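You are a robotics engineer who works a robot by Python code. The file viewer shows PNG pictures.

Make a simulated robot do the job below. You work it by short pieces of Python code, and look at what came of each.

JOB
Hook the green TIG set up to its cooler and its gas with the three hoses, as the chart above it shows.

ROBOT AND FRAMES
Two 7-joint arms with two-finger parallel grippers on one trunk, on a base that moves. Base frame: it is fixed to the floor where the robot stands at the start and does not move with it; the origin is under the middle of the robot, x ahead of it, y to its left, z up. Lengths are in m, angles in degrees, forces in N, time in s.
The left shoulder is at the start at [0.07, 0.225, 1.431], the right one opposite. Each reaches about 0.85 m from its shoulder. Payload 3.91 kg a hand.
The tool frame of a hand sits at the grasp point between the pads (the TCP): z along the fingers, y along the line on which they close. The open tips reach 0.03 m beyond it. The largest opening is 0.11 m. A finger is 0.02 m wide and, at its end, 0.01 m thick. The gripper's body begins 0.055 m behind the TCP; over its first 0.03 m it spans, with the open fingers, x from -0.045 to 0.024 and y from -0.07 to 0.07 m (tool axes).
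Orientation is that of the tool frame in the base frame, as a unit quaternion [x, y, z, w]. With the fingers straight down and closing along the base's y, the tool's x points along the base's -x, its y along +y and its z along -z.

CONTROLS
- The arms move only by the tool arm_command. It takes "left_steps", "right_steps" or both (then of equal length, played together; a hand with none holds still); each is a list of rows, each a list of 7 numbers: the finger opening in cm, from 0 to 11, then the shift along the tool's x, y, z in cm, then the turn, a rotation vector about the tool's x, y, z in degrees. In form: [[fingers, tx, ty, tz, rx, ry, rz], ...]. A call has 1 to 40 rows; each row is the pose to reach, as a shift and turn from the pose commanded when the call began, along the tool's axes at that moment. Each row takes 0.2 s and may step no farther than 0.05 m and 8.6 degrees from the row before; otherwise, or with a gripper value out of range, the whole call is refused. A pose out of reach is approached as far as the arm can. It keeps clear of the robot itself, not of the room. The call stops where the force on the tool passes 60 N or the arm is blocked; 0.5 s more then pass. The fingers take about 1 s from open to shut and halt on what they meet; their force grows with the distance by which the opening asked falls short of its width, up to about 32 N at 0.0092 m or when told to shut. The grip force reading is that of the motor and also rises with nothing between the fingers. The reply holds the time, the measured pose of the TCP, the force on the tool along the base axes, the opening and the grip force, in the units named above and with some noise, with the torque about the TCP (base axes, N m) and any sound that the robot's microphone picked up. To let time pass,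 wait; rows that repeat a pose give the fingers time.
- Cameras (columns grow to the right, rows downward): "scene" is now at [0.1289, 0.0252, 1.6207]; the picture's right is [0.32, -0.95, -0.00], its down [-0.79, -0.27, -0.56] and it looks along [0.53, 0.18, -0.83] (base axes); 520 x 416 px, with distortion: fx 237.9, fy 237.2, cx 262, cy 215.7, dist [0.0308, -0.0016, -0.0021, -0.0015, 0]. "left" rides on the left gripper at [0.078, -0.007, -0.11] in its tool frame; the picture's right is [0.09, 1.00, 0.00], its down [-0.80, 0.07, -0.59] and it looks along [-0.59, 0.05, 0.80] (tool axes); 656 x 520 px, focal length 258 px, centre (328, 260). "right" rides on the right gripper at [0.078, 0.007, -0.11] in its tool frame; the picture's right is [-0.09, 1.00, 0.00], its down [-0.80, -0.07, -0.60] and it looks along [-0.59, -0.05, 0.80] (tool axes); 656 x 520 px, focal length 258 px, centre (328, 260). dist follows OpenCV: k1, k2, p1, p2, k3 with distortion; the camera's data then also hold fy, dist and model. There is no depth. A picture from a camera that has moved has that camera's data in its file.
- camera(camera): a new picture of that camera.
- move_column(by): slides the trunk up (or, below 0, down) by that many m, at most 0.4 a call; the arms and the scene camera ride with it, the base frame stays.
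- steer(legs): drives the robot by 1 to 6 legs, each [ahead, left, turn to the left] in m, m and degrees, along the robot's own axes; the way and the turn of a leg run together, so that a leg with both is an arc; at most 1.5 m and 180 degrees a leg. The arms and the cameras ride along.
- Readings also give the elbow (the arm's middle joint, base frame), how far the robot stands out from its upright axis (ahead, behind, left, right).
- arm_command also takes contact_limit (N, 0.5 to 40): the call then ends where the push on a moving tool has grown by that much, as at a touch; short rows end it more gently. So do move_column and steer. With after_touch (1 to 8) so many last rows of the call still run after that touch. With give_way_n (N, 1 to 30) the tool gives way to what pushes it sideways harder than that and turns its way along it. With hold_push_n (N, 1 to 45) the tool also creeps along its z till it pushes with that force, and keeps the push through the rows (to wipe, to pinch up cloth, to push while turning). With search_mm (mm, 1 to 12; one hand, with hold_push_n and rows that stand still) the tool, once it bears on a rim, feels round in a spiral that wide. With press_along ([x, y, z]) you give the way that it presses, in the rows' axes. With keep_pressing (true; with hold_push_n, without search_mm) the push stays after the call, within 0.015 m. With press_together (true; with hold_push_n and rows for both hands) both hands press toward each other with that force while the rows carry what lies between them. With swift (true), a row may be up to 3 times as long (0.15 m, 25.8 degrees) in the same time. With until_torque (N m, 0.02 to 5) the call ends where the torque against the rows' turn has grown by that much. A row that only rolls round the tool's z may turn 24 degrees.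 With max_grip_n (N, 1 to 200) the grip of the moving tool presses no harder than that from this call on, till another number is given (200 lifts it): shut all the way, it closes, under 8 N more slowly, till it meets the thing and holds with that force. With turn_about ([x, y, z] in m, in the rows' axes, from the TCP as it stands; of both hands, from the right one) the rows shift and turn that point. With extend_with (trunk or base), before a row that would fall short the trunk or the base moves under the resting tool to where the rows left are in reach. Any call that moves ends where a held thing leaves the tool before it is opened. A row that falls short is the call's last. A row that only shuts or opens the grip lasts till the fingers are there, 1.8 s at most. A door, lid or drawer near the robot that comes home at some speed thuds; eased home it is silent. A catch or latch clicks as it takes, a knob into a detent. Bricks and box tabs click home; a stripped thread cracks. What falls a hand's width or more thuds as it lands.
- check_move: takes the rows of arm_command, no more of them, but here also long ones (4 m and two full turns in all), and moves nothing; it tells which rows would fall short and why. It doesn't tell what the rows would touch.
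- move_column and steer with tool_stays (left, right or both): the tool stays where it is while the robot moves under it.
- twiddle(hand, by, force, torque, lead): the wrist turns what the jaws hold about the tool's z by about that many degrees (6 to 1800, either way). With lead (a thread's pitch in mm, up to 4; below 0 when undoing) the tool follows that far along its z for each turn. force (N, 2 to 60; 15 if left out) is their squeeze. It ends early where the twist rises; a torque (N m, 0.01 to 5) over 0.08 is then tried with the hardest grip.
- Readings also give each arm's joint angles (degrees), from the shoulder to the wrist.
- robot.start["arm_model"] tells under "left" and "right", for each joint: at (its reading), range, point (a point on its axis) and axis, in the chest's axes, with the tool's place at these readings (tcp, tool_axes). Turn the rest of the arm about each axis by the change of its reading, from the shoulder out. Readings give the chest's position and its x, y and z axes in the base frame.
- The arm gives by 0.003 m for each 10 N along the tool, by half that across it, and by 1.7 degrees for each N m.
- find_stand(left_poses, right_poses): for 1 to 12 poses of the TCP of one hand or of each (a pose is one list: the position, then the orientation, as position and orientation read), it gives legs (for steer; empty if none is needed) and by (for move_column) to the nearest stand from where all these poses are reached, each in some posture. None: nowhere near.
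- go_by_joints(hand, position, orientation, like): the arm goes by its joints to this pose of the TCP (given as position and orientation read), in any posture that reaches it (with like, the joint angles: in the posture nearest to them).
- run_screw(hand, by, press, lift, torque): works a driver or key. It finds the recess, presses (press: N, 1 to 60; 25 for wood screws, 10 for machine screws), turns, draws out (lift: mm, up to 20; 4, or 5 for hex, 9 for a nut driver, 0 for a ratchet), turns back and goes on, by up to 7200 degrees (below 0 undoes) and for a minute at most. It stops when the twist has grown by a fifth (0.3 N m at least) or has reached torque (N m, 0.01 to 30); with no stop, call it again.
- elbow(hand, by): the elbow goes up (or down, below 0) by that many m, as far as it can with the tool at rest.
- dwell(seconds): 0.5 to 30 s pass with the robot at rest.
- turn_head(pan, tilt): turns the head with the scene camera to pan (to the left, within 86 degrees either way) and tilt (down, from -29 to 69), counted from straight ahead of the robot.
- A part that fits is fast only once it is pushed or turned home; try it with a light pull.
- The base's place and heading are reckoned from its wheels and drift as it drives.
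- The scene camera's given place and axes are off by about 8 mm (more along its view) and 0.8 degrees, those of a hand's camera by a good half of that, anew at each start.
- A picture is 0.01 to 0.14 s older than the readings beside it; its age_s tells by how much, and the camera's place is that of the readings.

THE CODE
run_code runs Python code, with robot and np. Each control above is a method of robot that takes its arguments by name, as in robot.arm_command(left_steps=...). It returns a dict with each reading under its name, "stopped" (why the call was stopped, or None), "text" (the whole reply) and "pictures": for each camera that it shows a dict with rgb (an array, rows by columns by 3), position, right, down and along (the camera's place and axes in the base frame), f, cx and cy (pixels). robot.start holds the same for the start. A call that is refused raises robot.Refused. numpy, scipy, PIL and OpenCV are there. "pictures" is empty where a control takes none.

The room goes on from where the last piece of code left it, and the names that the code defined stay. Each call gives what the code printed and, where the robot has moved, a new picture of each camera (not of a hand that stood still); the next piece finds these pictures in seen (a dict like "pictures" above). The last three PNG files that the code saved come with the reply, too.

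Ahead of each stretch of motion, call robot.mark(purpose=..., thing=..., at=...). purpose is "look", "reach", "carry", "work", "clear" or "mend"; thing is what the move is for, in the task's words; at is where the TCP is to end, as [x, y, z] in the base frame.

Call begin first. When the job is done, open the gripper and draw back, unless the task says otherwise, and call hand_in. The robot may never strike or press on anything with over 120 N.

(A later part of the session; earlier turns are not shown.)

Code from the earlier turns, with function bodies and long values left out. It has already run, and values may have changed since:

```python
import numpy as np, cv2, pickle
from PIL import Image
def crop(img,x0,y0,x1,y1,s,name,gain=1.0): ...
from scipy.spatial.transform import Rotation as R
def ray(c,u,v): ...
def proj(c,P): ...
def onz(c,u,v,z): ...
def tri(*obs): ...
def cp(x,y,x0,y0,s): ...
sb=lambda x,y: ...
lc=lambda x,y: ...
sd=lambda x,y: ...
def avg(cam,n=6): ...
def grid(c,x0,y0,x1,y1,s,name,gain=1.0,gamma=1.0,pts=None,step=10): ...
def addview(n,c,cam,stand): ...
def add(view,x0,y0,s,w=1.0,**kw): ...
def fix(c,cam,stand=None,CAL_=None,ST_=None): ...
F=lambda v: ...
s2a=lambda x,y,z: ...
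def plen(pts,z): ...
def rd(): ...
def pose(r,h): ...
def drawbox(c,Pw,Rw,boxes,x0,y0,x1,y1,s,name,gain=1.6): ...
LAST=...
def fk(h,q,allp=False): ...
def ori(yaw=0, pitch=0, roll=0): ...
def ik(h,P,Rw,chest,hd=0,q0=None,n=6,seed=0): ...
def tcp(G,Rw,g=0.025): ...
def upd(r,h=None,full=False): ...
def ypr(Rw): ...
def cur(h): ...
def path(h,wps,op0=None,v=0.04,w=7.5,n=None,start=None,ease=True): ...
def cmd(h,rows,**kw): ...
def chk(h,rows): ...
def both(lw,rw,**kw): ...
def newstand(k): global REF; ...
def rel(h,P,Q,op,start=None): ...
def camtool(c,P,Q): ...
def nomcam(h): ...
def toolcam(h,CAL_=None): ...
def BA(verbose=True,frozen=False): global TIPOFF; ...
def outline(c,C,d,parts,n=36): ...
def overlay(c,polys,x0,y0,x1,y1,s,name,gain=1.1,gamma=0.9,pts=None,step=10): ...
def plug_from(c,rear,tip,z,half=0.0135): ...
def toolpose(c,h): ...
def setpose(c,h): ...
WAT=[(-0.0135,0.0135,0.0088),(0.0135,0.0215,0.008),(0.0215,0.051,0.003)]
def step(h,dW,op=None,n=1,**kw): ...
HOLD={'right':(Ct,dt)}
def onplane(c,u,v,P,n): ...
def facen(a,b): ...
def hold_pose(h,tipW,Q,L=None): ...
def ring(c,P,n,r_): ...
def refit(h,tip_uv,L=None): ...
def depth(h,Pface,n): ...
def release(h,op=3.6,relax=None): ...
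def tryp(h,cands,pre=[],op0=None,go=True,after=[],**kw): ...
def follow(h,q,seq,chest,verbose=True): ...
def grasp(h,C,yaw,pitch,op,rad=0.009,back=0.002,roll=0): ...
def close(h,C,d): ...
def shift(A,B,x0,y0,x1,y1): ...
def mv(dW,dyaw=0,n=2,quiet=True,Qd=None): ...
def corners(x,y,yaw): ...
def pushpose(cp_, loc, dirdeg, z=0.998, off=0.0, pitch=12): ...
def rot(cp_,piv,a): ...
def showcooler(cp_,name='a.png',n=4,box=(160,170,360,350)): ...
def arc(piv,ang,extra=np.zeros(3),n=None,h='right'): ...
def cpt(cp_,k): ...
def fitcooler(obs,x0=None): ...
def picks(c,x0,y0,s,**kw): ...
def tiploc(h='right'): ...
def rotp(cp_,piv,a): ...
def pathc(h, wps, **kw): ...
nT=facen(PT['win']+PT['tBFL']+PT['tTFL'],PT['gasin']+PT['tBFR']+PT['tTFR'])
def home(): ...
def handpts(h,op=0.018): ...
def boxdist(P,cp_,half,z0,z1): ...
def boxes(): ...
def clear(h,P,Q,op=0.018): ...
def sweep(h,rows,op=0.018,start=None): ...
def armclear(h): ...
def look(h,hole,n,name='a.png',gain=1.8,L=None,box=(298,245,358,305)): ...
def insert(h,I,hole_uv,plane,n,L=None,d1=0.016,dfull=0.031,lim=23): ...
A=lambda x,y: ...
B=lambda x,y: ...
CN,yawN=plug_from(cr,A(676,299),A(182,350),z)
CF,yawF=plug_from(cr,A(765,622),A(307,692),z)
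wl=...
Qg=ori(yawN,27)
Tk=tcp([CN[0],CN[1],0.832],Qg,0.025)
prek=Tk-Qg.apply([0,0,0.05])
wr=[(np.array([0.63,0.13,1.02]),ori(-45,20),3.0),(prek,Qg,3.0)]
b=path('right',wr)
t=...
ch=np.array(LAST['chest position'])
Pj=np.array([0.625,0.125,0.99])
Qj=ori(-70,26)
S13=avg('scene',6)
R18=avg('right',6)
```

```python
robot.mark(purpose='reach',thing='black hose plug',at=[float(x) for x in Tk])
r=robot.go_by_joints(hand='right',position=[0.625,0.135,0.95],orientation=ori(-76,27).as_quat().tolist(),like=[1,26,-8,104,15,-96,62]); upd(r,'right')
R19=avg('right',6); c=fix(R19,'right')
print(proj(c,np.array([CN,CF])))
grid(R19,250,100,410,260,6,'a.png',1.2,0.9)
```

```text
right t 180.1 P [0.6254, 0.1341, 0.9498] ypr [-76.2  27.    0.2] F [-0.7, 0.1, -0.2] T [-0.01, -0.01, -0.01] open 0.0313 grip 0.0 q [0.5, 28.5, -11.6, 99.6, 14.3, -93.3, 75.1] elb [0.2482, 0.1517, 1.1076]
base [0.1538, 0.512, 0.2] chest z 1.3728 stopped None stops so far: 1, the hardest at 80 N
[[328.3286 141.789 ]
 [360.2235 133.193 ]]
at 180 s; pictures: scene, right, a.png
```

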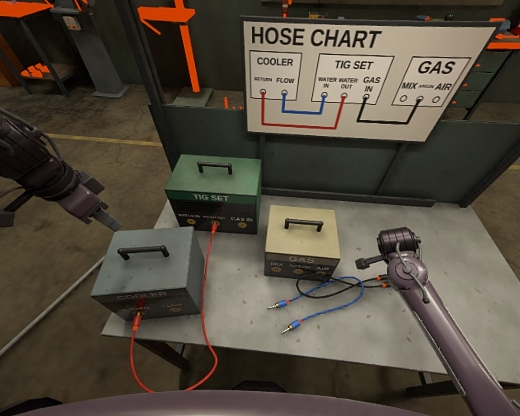

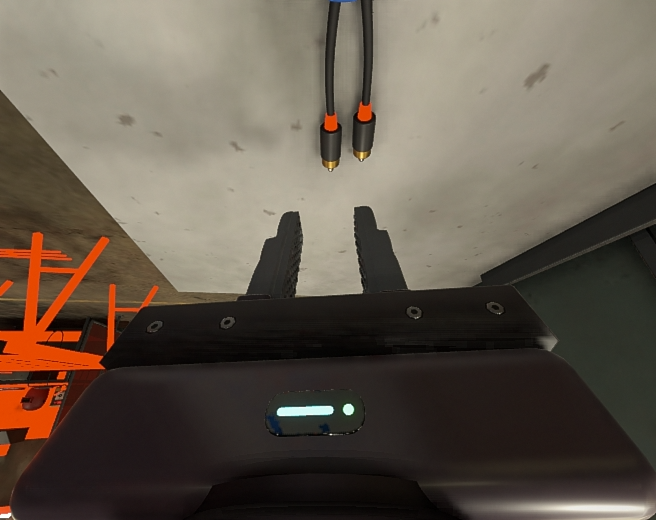

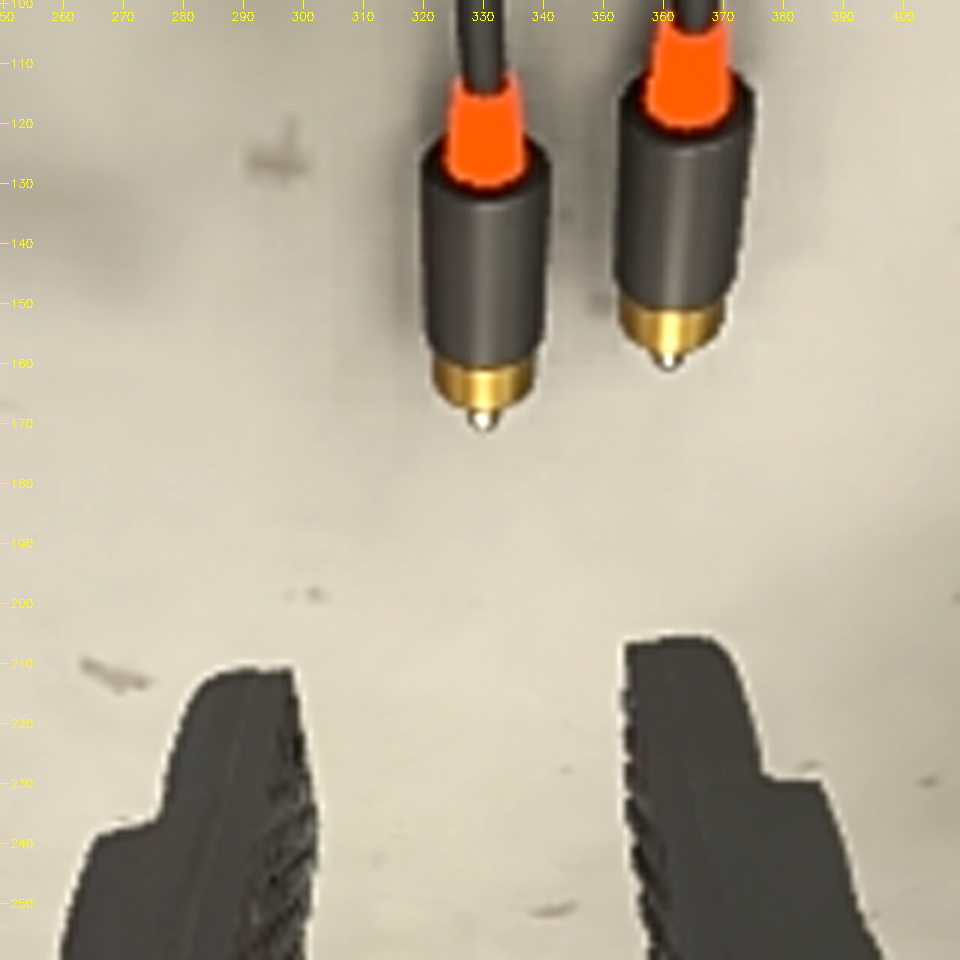

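```python
c0=fix(R18,'right'); c1=fix(R19,'right')
for nm,a,b in [('N boot',(345.3,75.8),(330.3,113)),('N tip',(302.8,79.8),(330,171.3)),('F boot',(351.8,98.8),(365,103)),('F tip',(311.8,104.3),(361,161))]:
    print(nm,*tri((c0,*a),(c1,*b)))
GAS=[(-0.01275,0.01275,0.00825),(0.01275,0.0212,0.007),(0.0212,0.031,0.0025),(-0.0238,-0.01275,0.005)]
Cn,yn=plug_from(c1,(330.5,126.5),(330,171),0.8285,half=0.01275)
Cf,yf=plug_from(c1,(364.3,116.5),(361,160.5),0.8285,half=0.01275)
dn=R.from_euler('z',yn,degrees=True).apply([1,0,0]);df=R.from_euler('z',yf,degrees=True).apply([1,0,0])
overlay(c1,outline(c1,Cn,dn,GAS)+outline(c1,Cf,df,GAS),305,95,385,180,11,'a.png',1.2)
overlay(c0,outline(c0,Cn,dn,GAS)+outline(c0,Cf,df,GAS),290,55,370,120,11,'b.png',1.2)
```

```text
N boot [0.633  0.1279 0.8273] [0.0002 0.0002]
N tip [0.641  0.0757 0.8339] [0.0001 0.0001]
F boot [0.6567 0.1399 0.8287] [0.0001 0.0001]
F tip [0.6678 0.0882 0.8303] [0.0002 0.0002]
rear [0.6347 0.1176 0.8285] tip [0.6422 0.0709 0.8285] len 0.0473 yaw -80.9
rear [0.6592 0.1295 0.8285] tip [0.6685 0.0871 0.8285] len 0.0433 yaw -77.6
at 180 s; pictures: a.png, b.png
```

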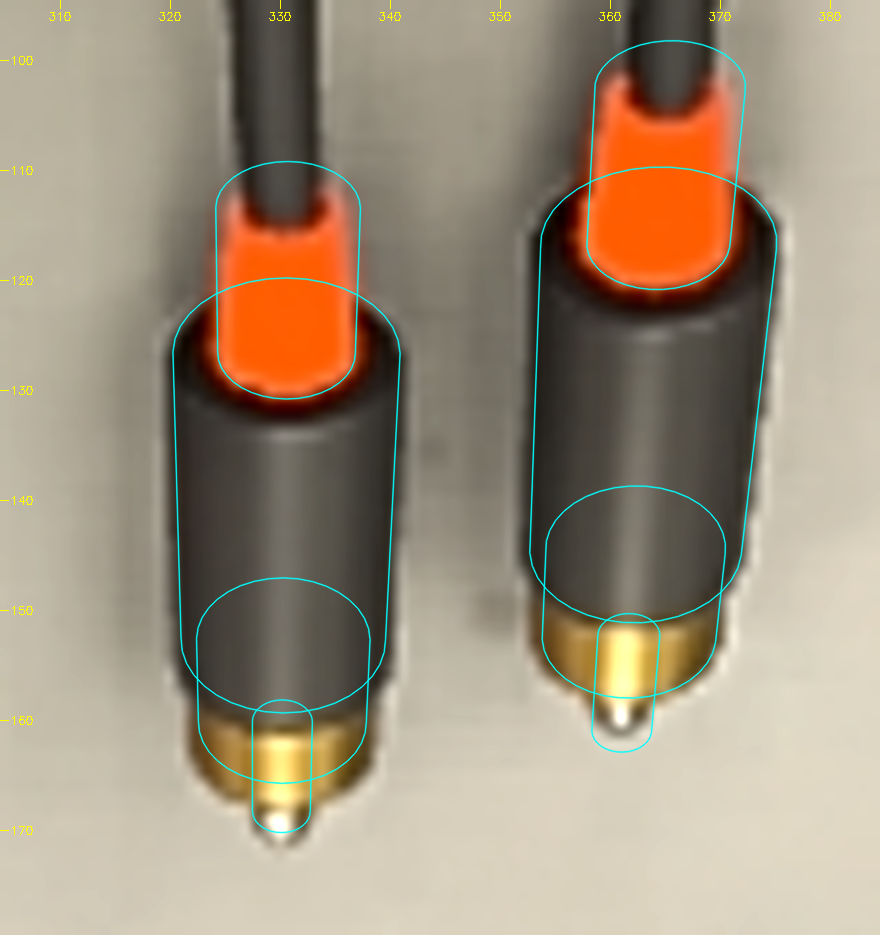

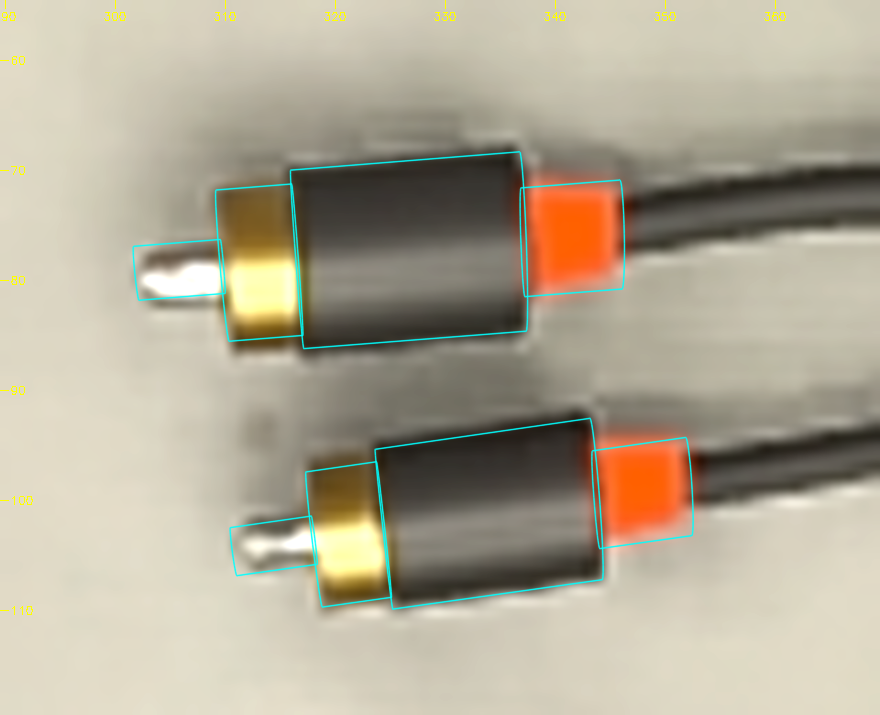

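```python
CN=np.array([0.6366,0.1047,0.830]); yawN=-81.2
dn=R.from_euler('z',yawN,degrees=True).apply([1,0,0]); lf=np.array([-dn[1],dn[0],0])
Qg=ori(yawN,31); th=np.radians(31); g=0.0293-(0.0095-0.01*np.sin(th))/np.cos(th)
Tk=tcp(CN-0.003*dn-0.0038*lf,Qg,g); print(Tk,lf)
rows=path('right',[(Tk+[0,0.012,0.05],Qg,2.6),(Tk+[0,0,0.022],Qg,2.5)],v=0.03); chk('right',rows); cmd('right',rows)
R20=avg('right',6); c=fix(R20,'right')
dN=np.array([0.641-0.633,0.0757-0.1279,0.8339-0.8273]); dN/=np.linalg.norm(dN)
overlay(c,outline(c,CN,dN,GAS)+outline(c,Cf,df,GAS),280,130,410,250,8,'a.png',1.2)
```

```text
[0.6305 0.1194 0.8508] [0.9882 0.153  0.    ]
4 rows: every row is in reach
right t 181.4 P [0.6309, 0.1185, 0.8711] ypr [-81.2  30.8  -0.3] F [-0.7, 0.6, 0.6] T [0.03, 0.02, 0.01] open 0.0254 grip 0.0 q [5.0, 28.4, -20.2, 83.3, 17.5, -83.6, 82.6] elb [0.2686, 0.1547, 1.1088]
base [0.1538, 0.512, 0.2] chest z 1.3728 stopped None right joints allow a turn about the tool's z of: [170.0, -360.0] stops so far: 1, the hardest at 80 N
at 181 s; pictures: scene, right, a.png
```

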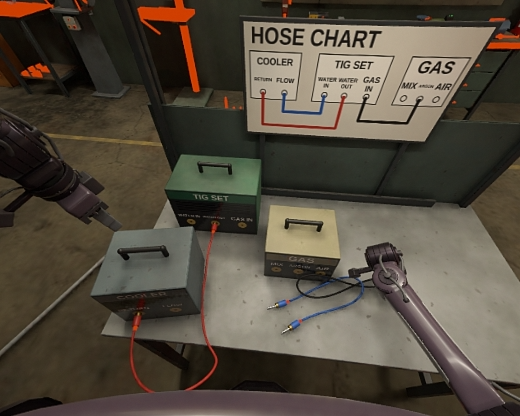

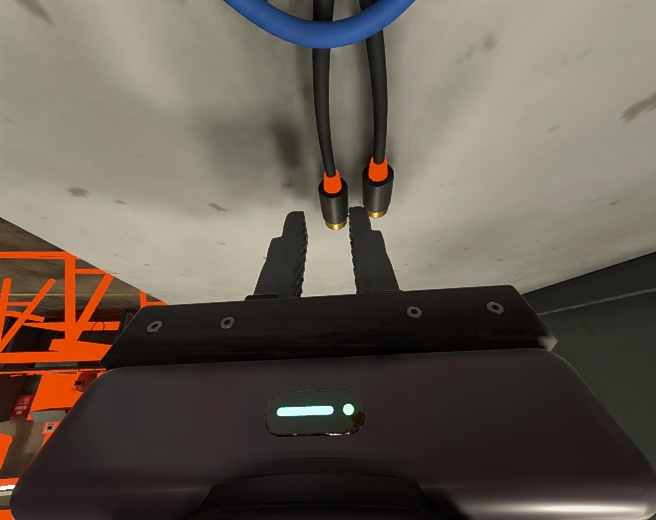

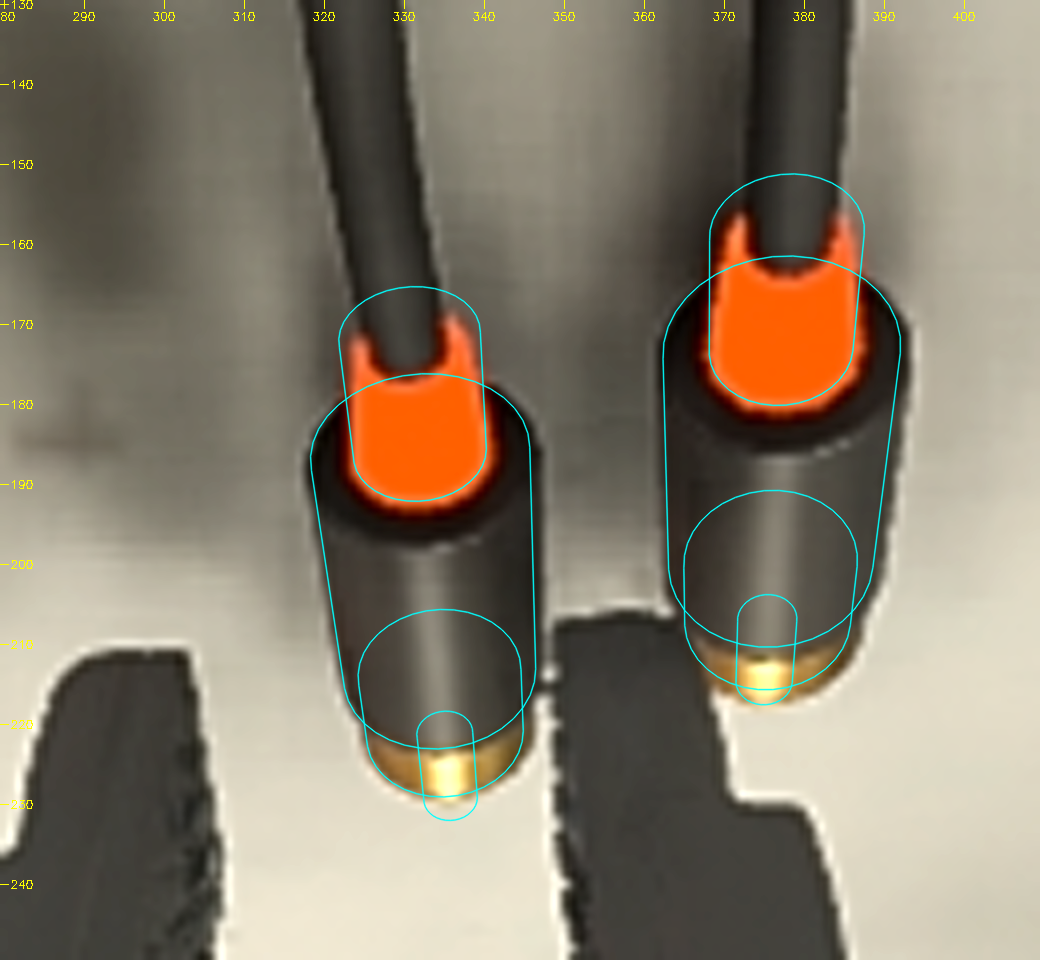

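```python
P0,Q0=cur('right'); print(P0-Tk)
rows=[[2.5]+(Q0.inv().apply([0,0,-z])*100).tolist()+[0,0,0] for z in (0.005,0.010,0.014,0.016,0.018,0.020,0.022,0.024)]
r=cmd('right',rows,contact_limit=2.5)
R21=avg('right',6); c=fix(R21,'right')
overlay(c,outline(c,CN,dN,GAS)+outline(c,Cf,df,GAS),280,160,410,280,8,'a.png',1.2)
```

```text
[ 0.0004 -0.0009  0.0203]
right t 183.7 P [0.6295, 0.119, 0.8512] ypr [-81.2  30.8  -0.3] F [-0.8, -1.2, 2.0] T [-0.01, 0.0, 0.03] open 0.0253 grip 0.0 q [5.5, 26.4, -21.2, 79.2, 21.9, -80.3, 79.3] elb [0.27, 0.1653, 1.1062]
base [0.1538, 0.512, 0.2] chest z 1.373 stopped stopped in row 8 (right hand): the force on the tool changed by as much as was asked; the commanded pose now lies on the row's line, as far along as the tool got right joints allow a turn about the tool's z of: [160.0, -360.0] stops so far: 1, the hardest at 80 N stopped in row 8 (right hand): the force on the tool changed by as much as was asked; the commanded pose now lies on the row's line, as far along as the tool got
at 184 s; pictures: scene, right, a.png
```

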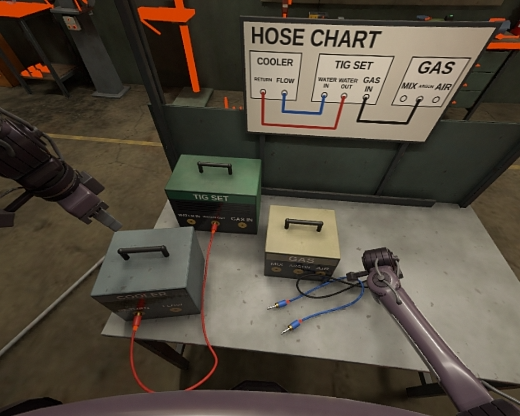

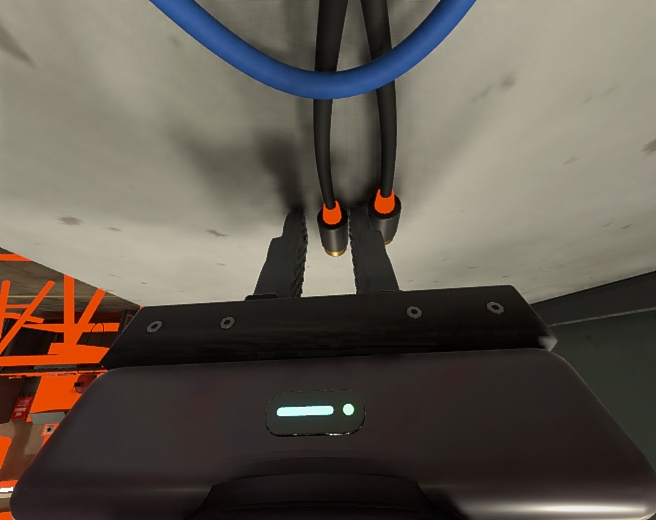

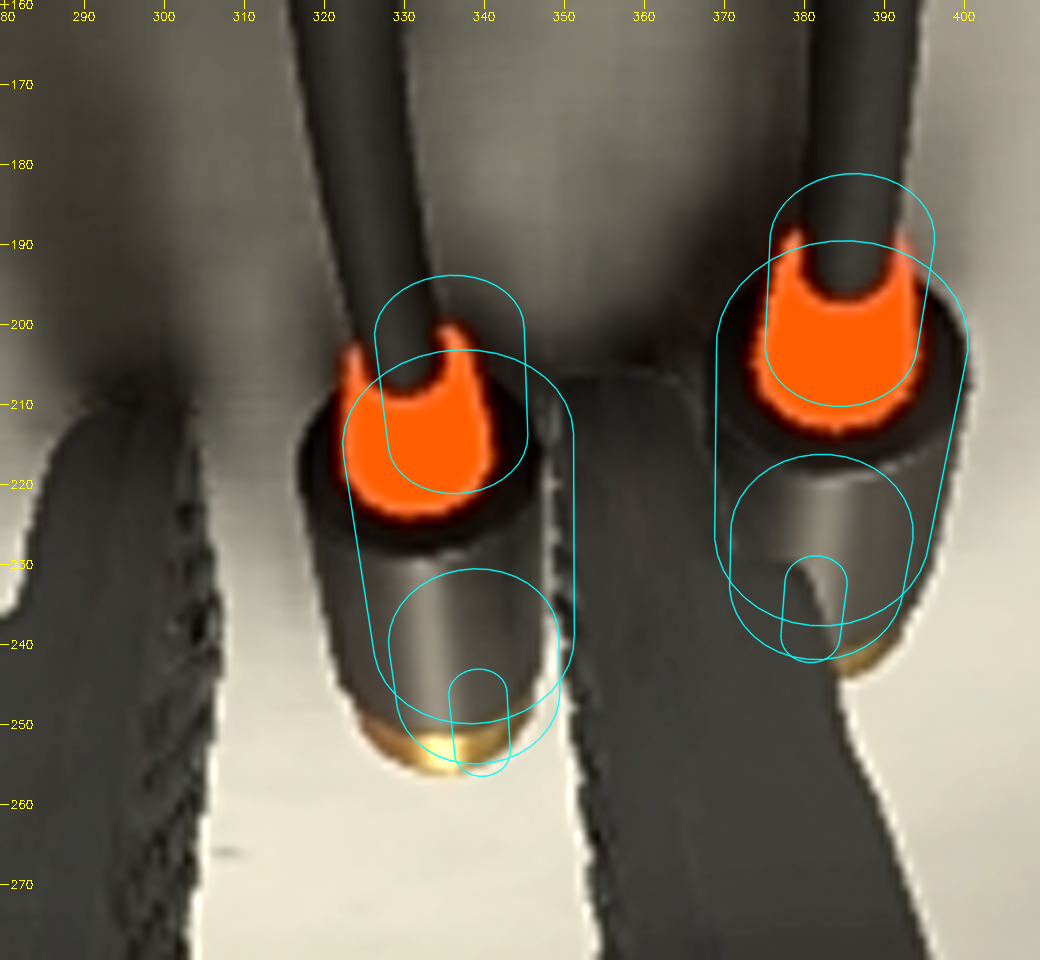

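```python
R22=close('right',CN+0.001*dN,dN)
Ct,dt=HOLD['right']; c=toolcam('right')
overlay(dict(c,rgb=R22['rgb']),outline(c,Ct,dt,GAS),295,190,365,270,13,'a.png',1.8,0.8,step=5)
```

```text
right t 184.9 P [0.6295, 0.1189, 0.8514] ypr [-81.2  30.8  -0.3] F [-0.7, -0.2, 0.7] T [-0.01, 0.01, 0.0] open 0.0165 grip 32.3 q [5.5, 26.5, -21.3, 79.2, 21.9, -80.4, 79.2] elb [0.27, 0.1653, 1.1062]
base [0.1538, 0.512, 0.2] chest z 1.373 stopped None right joints allow a turn about the tool's z of: [160.0, -360.0] stops so far: 1, the hardest at 80 N
hold [-0.0026  0.      0.0272] [-0.9148  0.      0.4039]
at 185 s; pictures: scene, right, a.png
```

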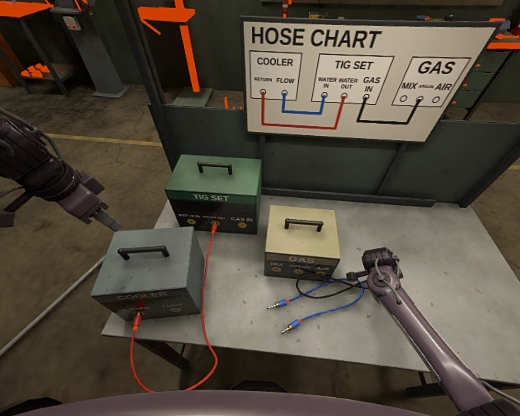

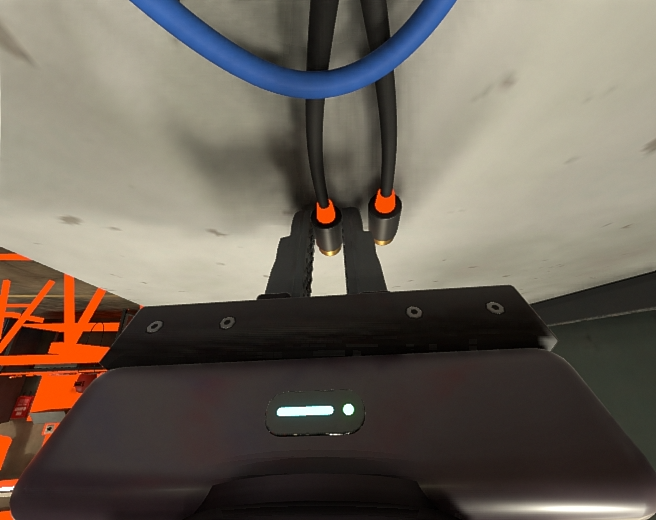

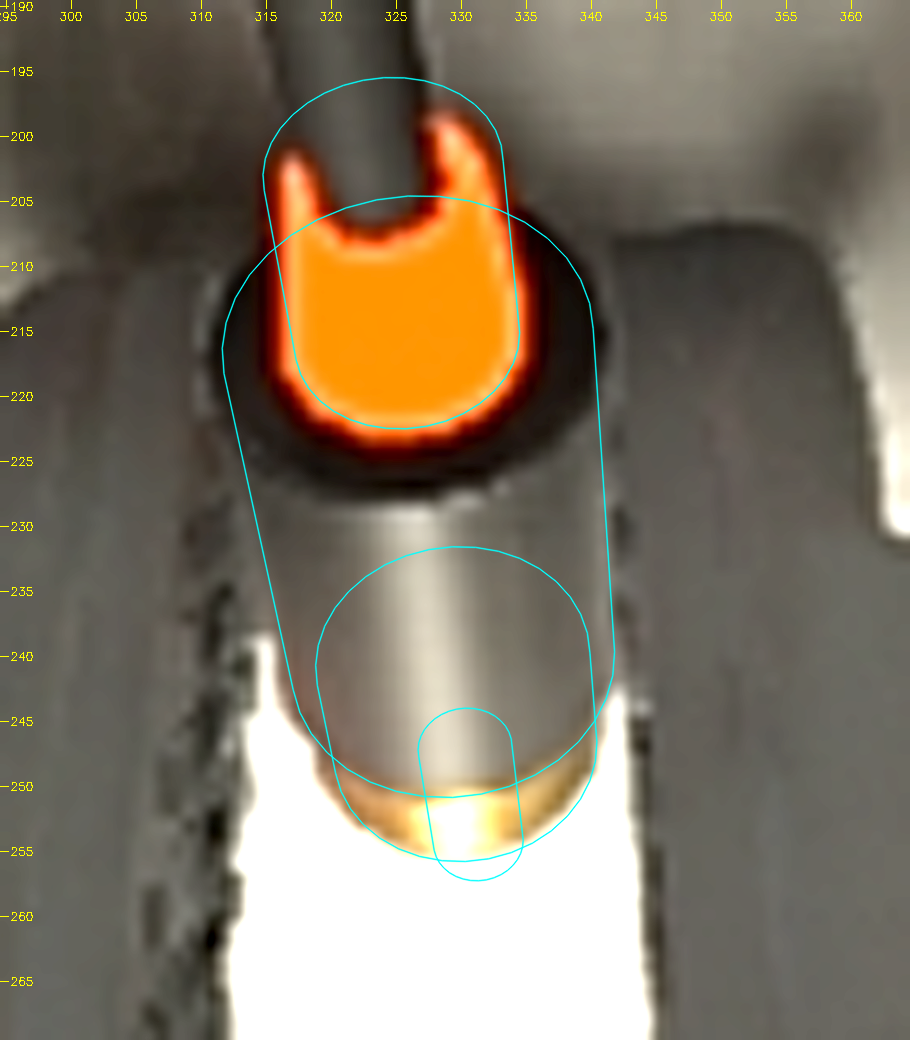

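```python
P0,Q0=cur('right')
robot.mark(purpose='carry',thing='black hose',at=[0.57,-0.22,0.99])
tryp('right',[[(P0+[0.002,-0.025,0.022],Q0,0),([0.625,-0.05,0.915],ori(-81,28),0),([0.57,-0.22,0.99],ori(-70,24),0)]],op0=0,v=0.035)
S14=avg('scene',6); grid(S14,240,210,520,400,4,'a.png',1.1,0.9,step=20)
```

```text
0 12 every row is in reach
right t 186.8 P [0.6248, -0.0502, 0.914] ypr [-80.5  27.6   0. ] F [-0.7, 0.1, 0.2] T [-0.01, 0.03, 0.04] open 0.0 grip 23.0 q [4.9, 25.5, 13.1, 76.9, 7.1, -76.3, 59.6] elb [0.2687, 0.1594, 1.1102]
base [0.1538, 0.512, 0.2] chest z 1.373 stopped stopped in row 8 (right hand): the held thing left the tool; the commanded pose is now the measured one right joints allow a turn about the tool's z of: [270.0, -340.0] stops so far: 1, the hardest at 80 N stopped in row 8 (right hand): the held thing left the tool; the commanded pose is now the measured one
at 187 s; pictures: scene, right, a.png
```

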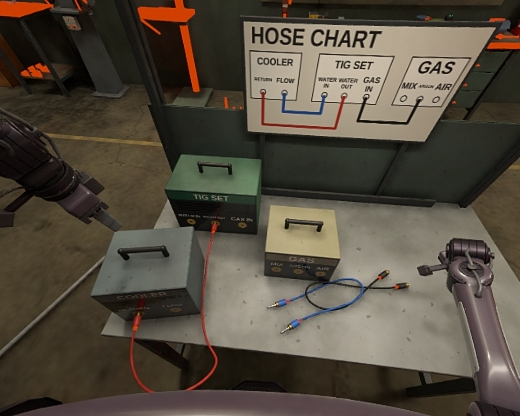

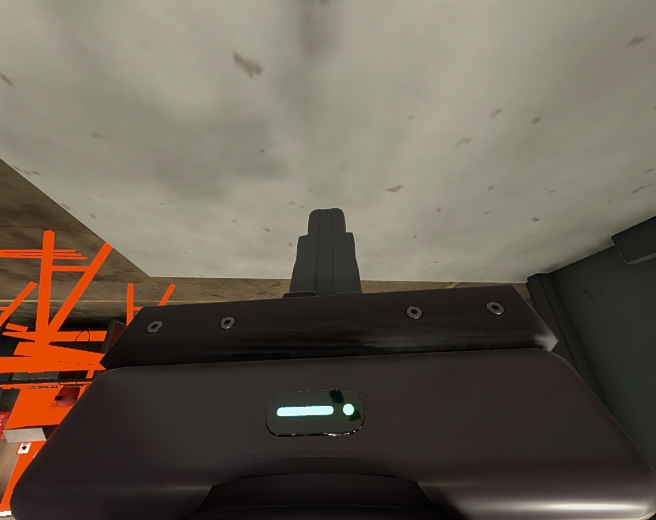

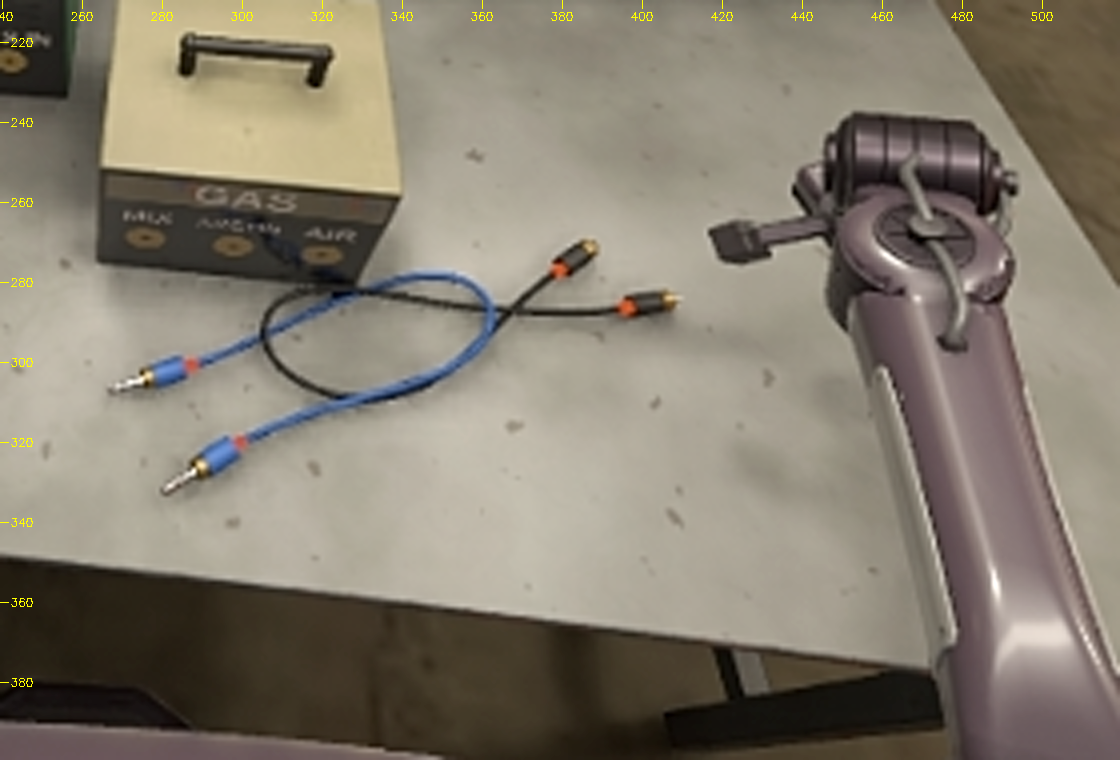

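```python
grid(S14,370,260,420,300,20,'a.png',1.1,0.9,step=5)
c=fix(S14,'scene')
cs=fix(S13,'scene'); print(proj(cs,CN),proj(cs,Cf))
grid(S13,365,260,415,300,20,'b.png',1.1,0.9,step=5,pts=proj(cs,np.array([CN-0.01275*dN,CN+0.0295*dN,Cf-0.01275*df,Cf+0.0295*df])))
```

```text
[388.374  283.7535] [382.1649 276.6314]
at 187 s; pictures: a.png, b.png
```

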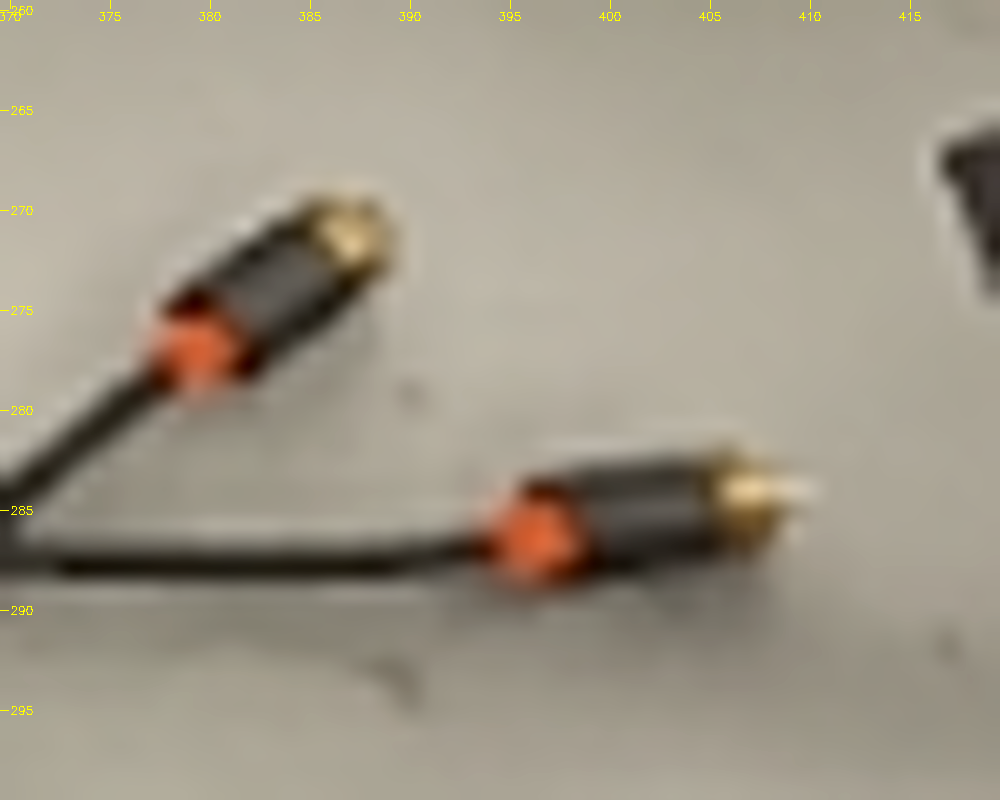

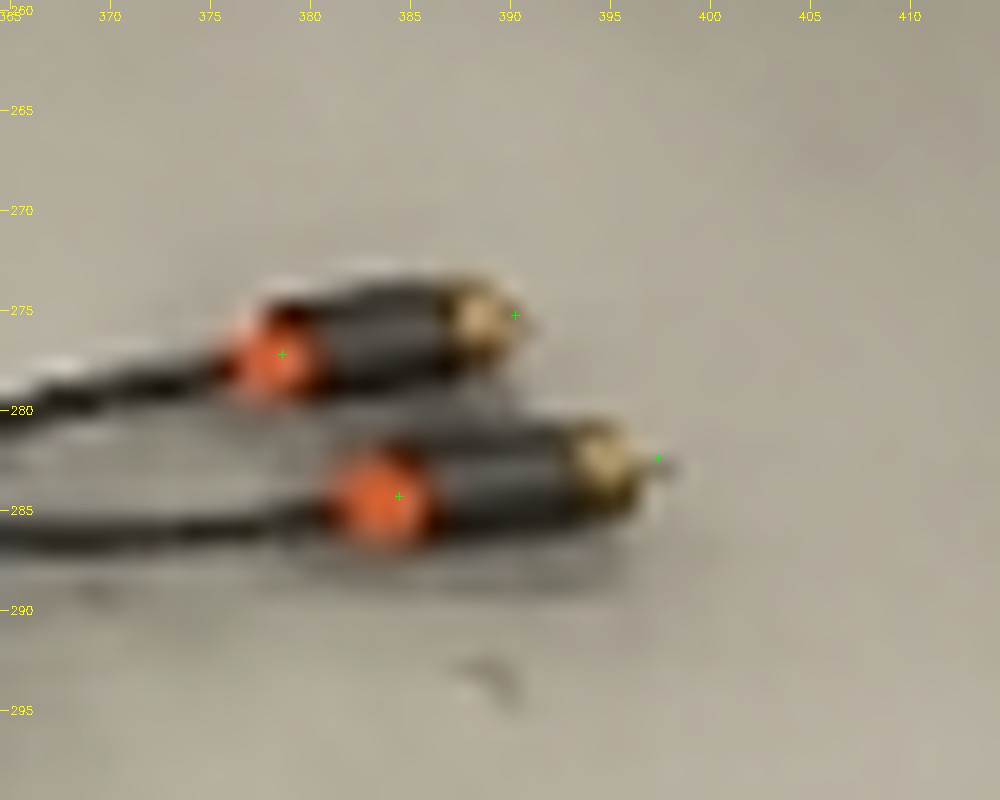

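```python
c=fix(S14,'scene'); cs=fix(S13,'scene')
b0,k0=onz(cs,383.7,284.7,0.83),onz(cs,394.7,283,0.832); b1,k1=onz(c,396.4,286.5,0.83),onz(c,406.9,284.5,0.832)
a=lambda v:np.degrees(np.arctan2(v[1],v[0]))
CN2=CN+((b1+k1)-(b0+k0))/2; yaw2=yawN+a(k1-b1)-a(k0-b0); print(CN2,yaw2)
Qg=ori(yaw2,23); Tk=tcp(CN2,Qg,0.024)
robot.mark(purpose='mend',thing='black hose plug',at=[float(x) for x in Tk])
tryp('right',[[(Tk+[0,0,0.045],Qg,3.6)]],op0=1.5,v=0.03)
R23=avg('right',6); c=fix(R23,'right'); d2=R.from_euler('z',yaw2,degrees=True).apply([1,0,0])
overlay(c,outline(c,CN2,d2,GAS),280,110,400,230,8,'a.png',1.2)
```

```text
[0.6332 0.0662 0.83  ] -79.2815456720996
0 6 every row is in reach
right t 189.0 P [0.6313, 0.0751, 0.8951] ypr [-79.6  23.   -0.1] F [-1.1, 0.0, 0.7] T [-0.02, 0.04, -0.03] open 0.0386 grip 0.2 q [2.4, 21.0, 0.1, 85.5, 14.4, -83.4, 65.2] elb [0.2563, 0.1831, 1.0943]
base [0.1538, 0.512, 0.2] chest z 1.373 stopped None right joints allow a turn about the tool's z of: [190.0, -350.0] stops so far: 1, the hardest at 80 N
at 189 s; pictures: scene, right, a.png
```

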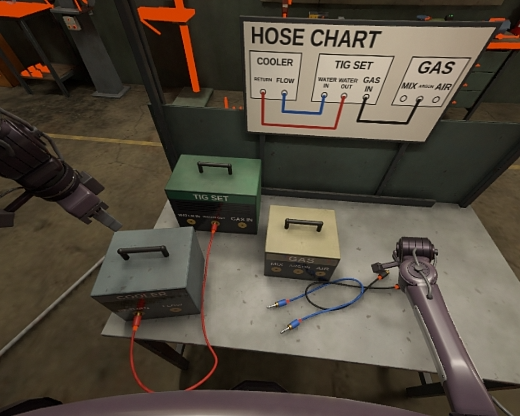

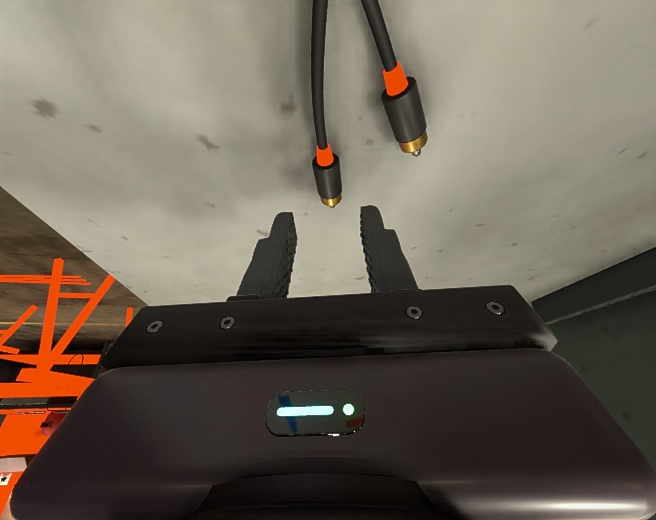

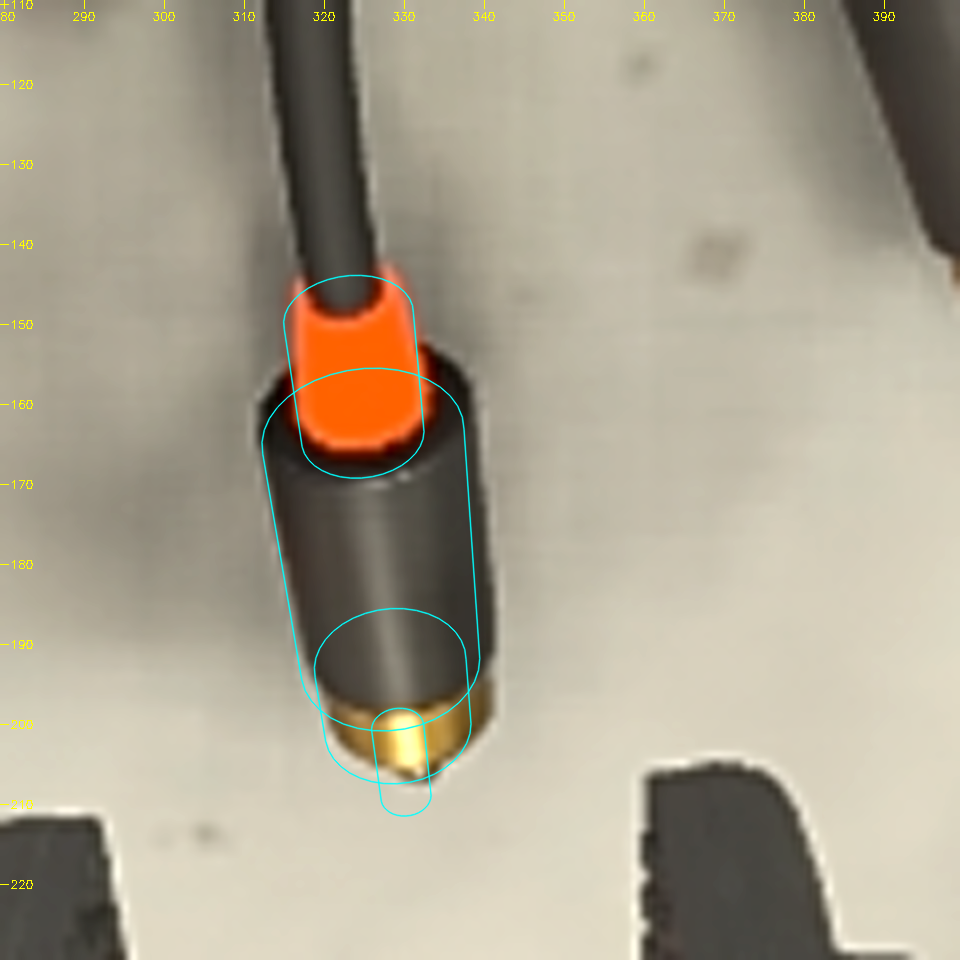

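```python
from scipy.optimize import minimize
def circ(c,C,d,s,r_,n=48):
    d=np.array(d)/np.linalg.norm(d); e1=np.cross(d,[0.1,0.2,1]);e1/=np.linalg.norm(e1);e2=np.cross(d,e1);a=np.linspace(0,2*np.pi,n,endpoint=False)
    return proj(c,C+d*s+r_*(np.outer(np.cos(a),e1)+np.outer(np.sin(a),e2)))
GAS=[(-0.01275,0.01275,0.0085),(0.01275,0.0212,0.0076),(0.0212,0.0295,0.0022),(-0.0238,-0.01275,0.005)]
C_,y_=plug_from(c,(324.7,160.7),(331.6,205),0.8285,half=0.01275)
d2=R.from_euler('z',y_,degrees=True).apply([1,0,0])
overlay(c,outline(c,C_,d2,GAS),300,135,360,215,12,'a.png',1.3)
c_s=fix(S14,'scene'); print(tri((c,324,155),(c_s,396.4-.7,286.5-.5)),tri((c,330,197),(c_s,406.9-.7,284.5-.5)))
print(tri((c,395,78),(c_s,379.3-.7,277.2-.5)),tri((c,413,144),(c_s,386.7-.7,271.5-.5)))
```

```text
rear [0.6307 0.08   0.8285] tip [0.6398 0.0388 0.8285] len 0.0422 yaw -77.5
(array([0.6301, 0.0838, 0.8291]), array([0.0008, 0.0008])) (array([0.6381, 0.0478, 0.83  ]), array([0.0011, 0.0011]))
(array([0.6594, 0.1322, 0.8325]), array([0.0006, 0.0006])) (array([0.6774, 0.1054, 0.8415]), array([0.0003, 0.0003]))
at 189 s; pictures: a.png
```

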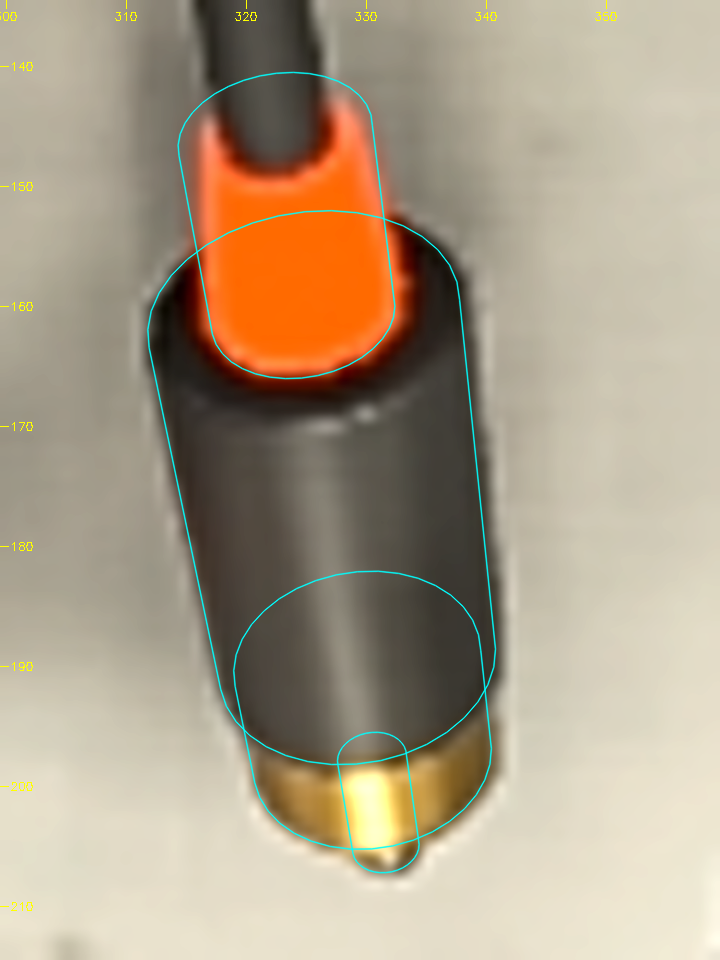

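```python
CN2,yaw2=C_,y_
T=grasp('right',CN2,yaw2,22,3.6,rad=0.0085,back=-0.001)
R24=close('right',CN2,d2)
Ct,dt=HOLD['right']; c=toolcam('right')
overlay(dict(c,rgb=R24['rgb']),outline(c,Ct,dt,GAS),295,190,365,270,13,'a.png',1.8,0.8,step=5)
```

```text
right t 190.0 P [0.6312, 0.0753, 0.8583] ypr [-77.3  22.3   0.3] F [0.9, 0.2, -0.4] T [-0.01, 0.0, 0.02] open 0.0357 grip 0.1 q [2.9, 18.7, 1.4, 79.3, 12.5, -76.5, 63.7] elb [0.2598, 0.1942, 1.0915]
base [0.1538, 0.512, 0.2] chest z 1.373 stopped None right joints allow a turn about the tool's z of: [180.0, -350.0] stops so far: 1, the hardest at 80 N
right t 191.6 P [0.6326, 0.0765, 0.8522] ypr [-77.3  22.4   0.2] F [-0.5, -0.4, 1.1] T [-0.03, 0.08, -0.01] open 0.036 grip 0.5 q [3.2, 18.6, 0.8, 78.2, 12.8, -75.7, 63.9] elb [0.2616, 0.1937, 1.0925]
base [0.1538, 0.512, 0.2] chest z 1.373 stopped stopped in row 6 (right hand): the force on the tool changed by as much as was asked; the commanded pose now lies on the row's line, as far along as the tool got right joints allow a turn about the tool's z of: [170.0, -350.0] stops so far: 1, the hardest at 80 N stopped in row 6 (right hand): the force on the tool changed by as much as was asked; the commanded pose now lies on the row's line, as far along as the tool got
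expected [0.6317 0.0754 0.8509]
right t 192.3 P [0.6325, 0.0762, 0.8522] ypr [-77.2  22.4   0. ] F [-0.1, 1.4, 2.3] T [-0.01, 0.05, 0.02] open 0.0168 grip 32.0 q [3.2, 18.6, 0.8, 78.1, 12.8, -75.8, 63.9] elb [0.2623, 0.195, 1.0898]
base [0.1538, 0.512, 0.2] chest z 1.373 stopped None right joints allow a turn about the tool's z of: [170.0, -350.0] stops so far: 1, the hardest at 80 N
hold [0.002  0.     0.0257] [-0.9245  0.      0.3812]
at 192 s; pictures: scene, right, a.png
```

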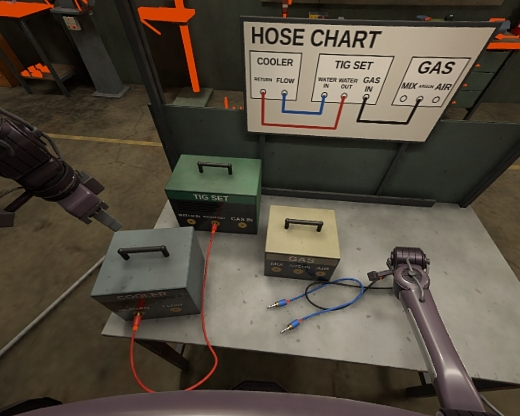

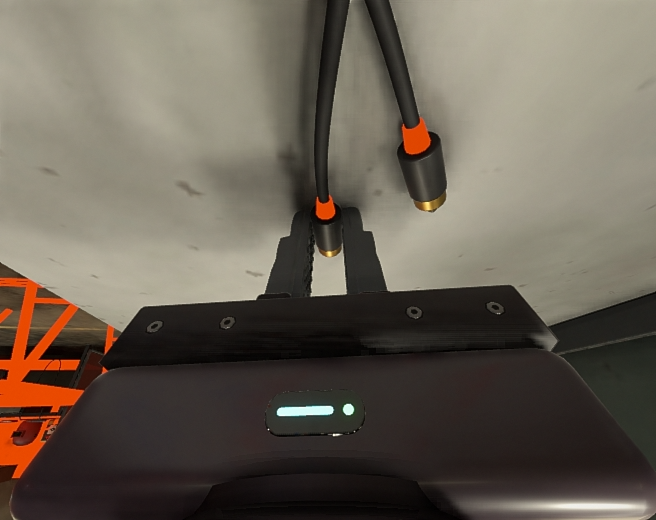

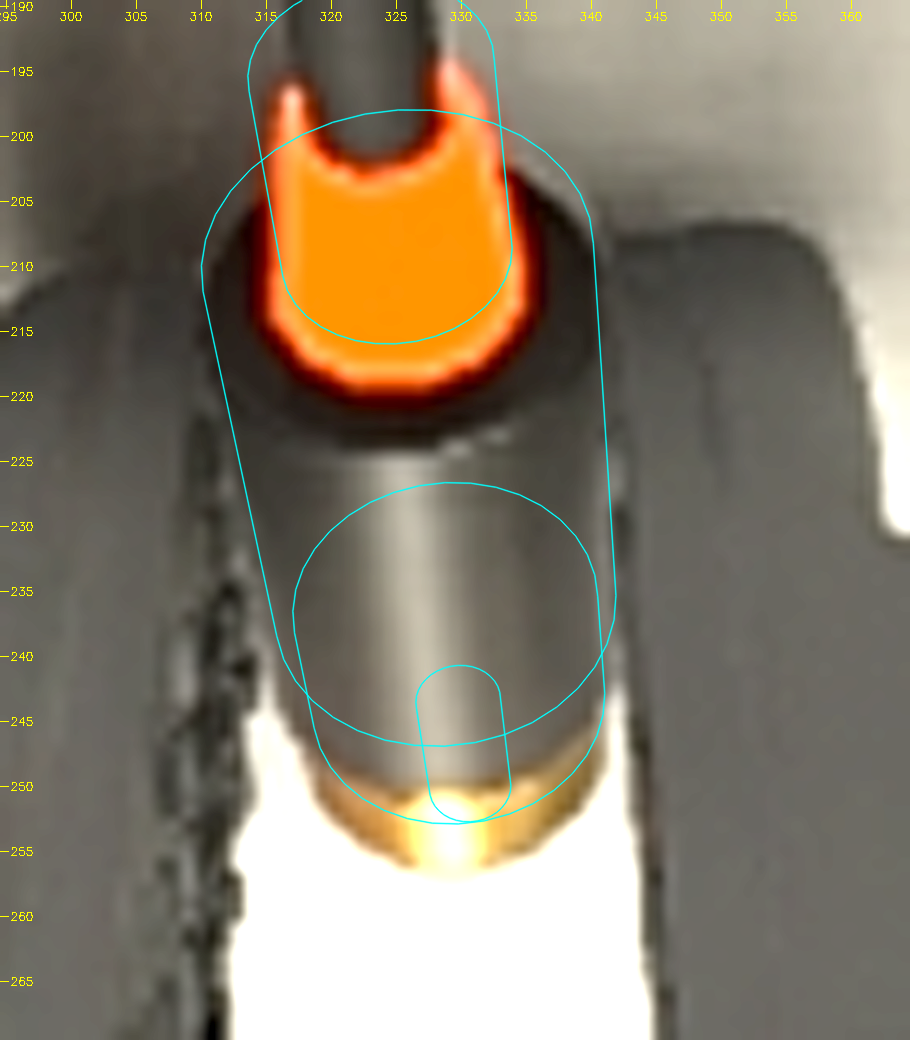

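```python
P0,Q0=cur('right')
robot.mark(purpose='carry',thing='black hose',at=[0.57,-0.22,0.97])
tryp('right',[[(P0+[0.002,-0.012,0.012],Q0,0),(P0+[0.004,-0.07,0.03],Q0,0)]],op0=0,v=0.015)
R25=avg('right',6); c=toolcam('right')
overlay(dict(c,rgb=R25['rgb']),outline(c,Ct,dt,GAS),295,190,365,270,13,'a.png',1.8,0.8,step=5)
```

```text
0 7 every row is in reach
right t 194.1 P [0.6357, 0.007, 0.8822] ypr [-77.2  22.3   0.1] F [0.7, -0.1, -0.5] T [0.0, 0.0, -0.01] open 0.0168 grip 31.7 q [5.8, 20.0, 11.4, 76.5, 7.4, -76.4, 57.6] elb [0.2741, 0.1883, 1.0944]
base [0.1538, 0.512, 0.2] chest z 1.3731 stopped None right joints allow a turn about the tool's z of: [270.0, -340.0] stops so far: 1, the hardest at 80 N
at 194 s; pictures: scene, right, a.png
```

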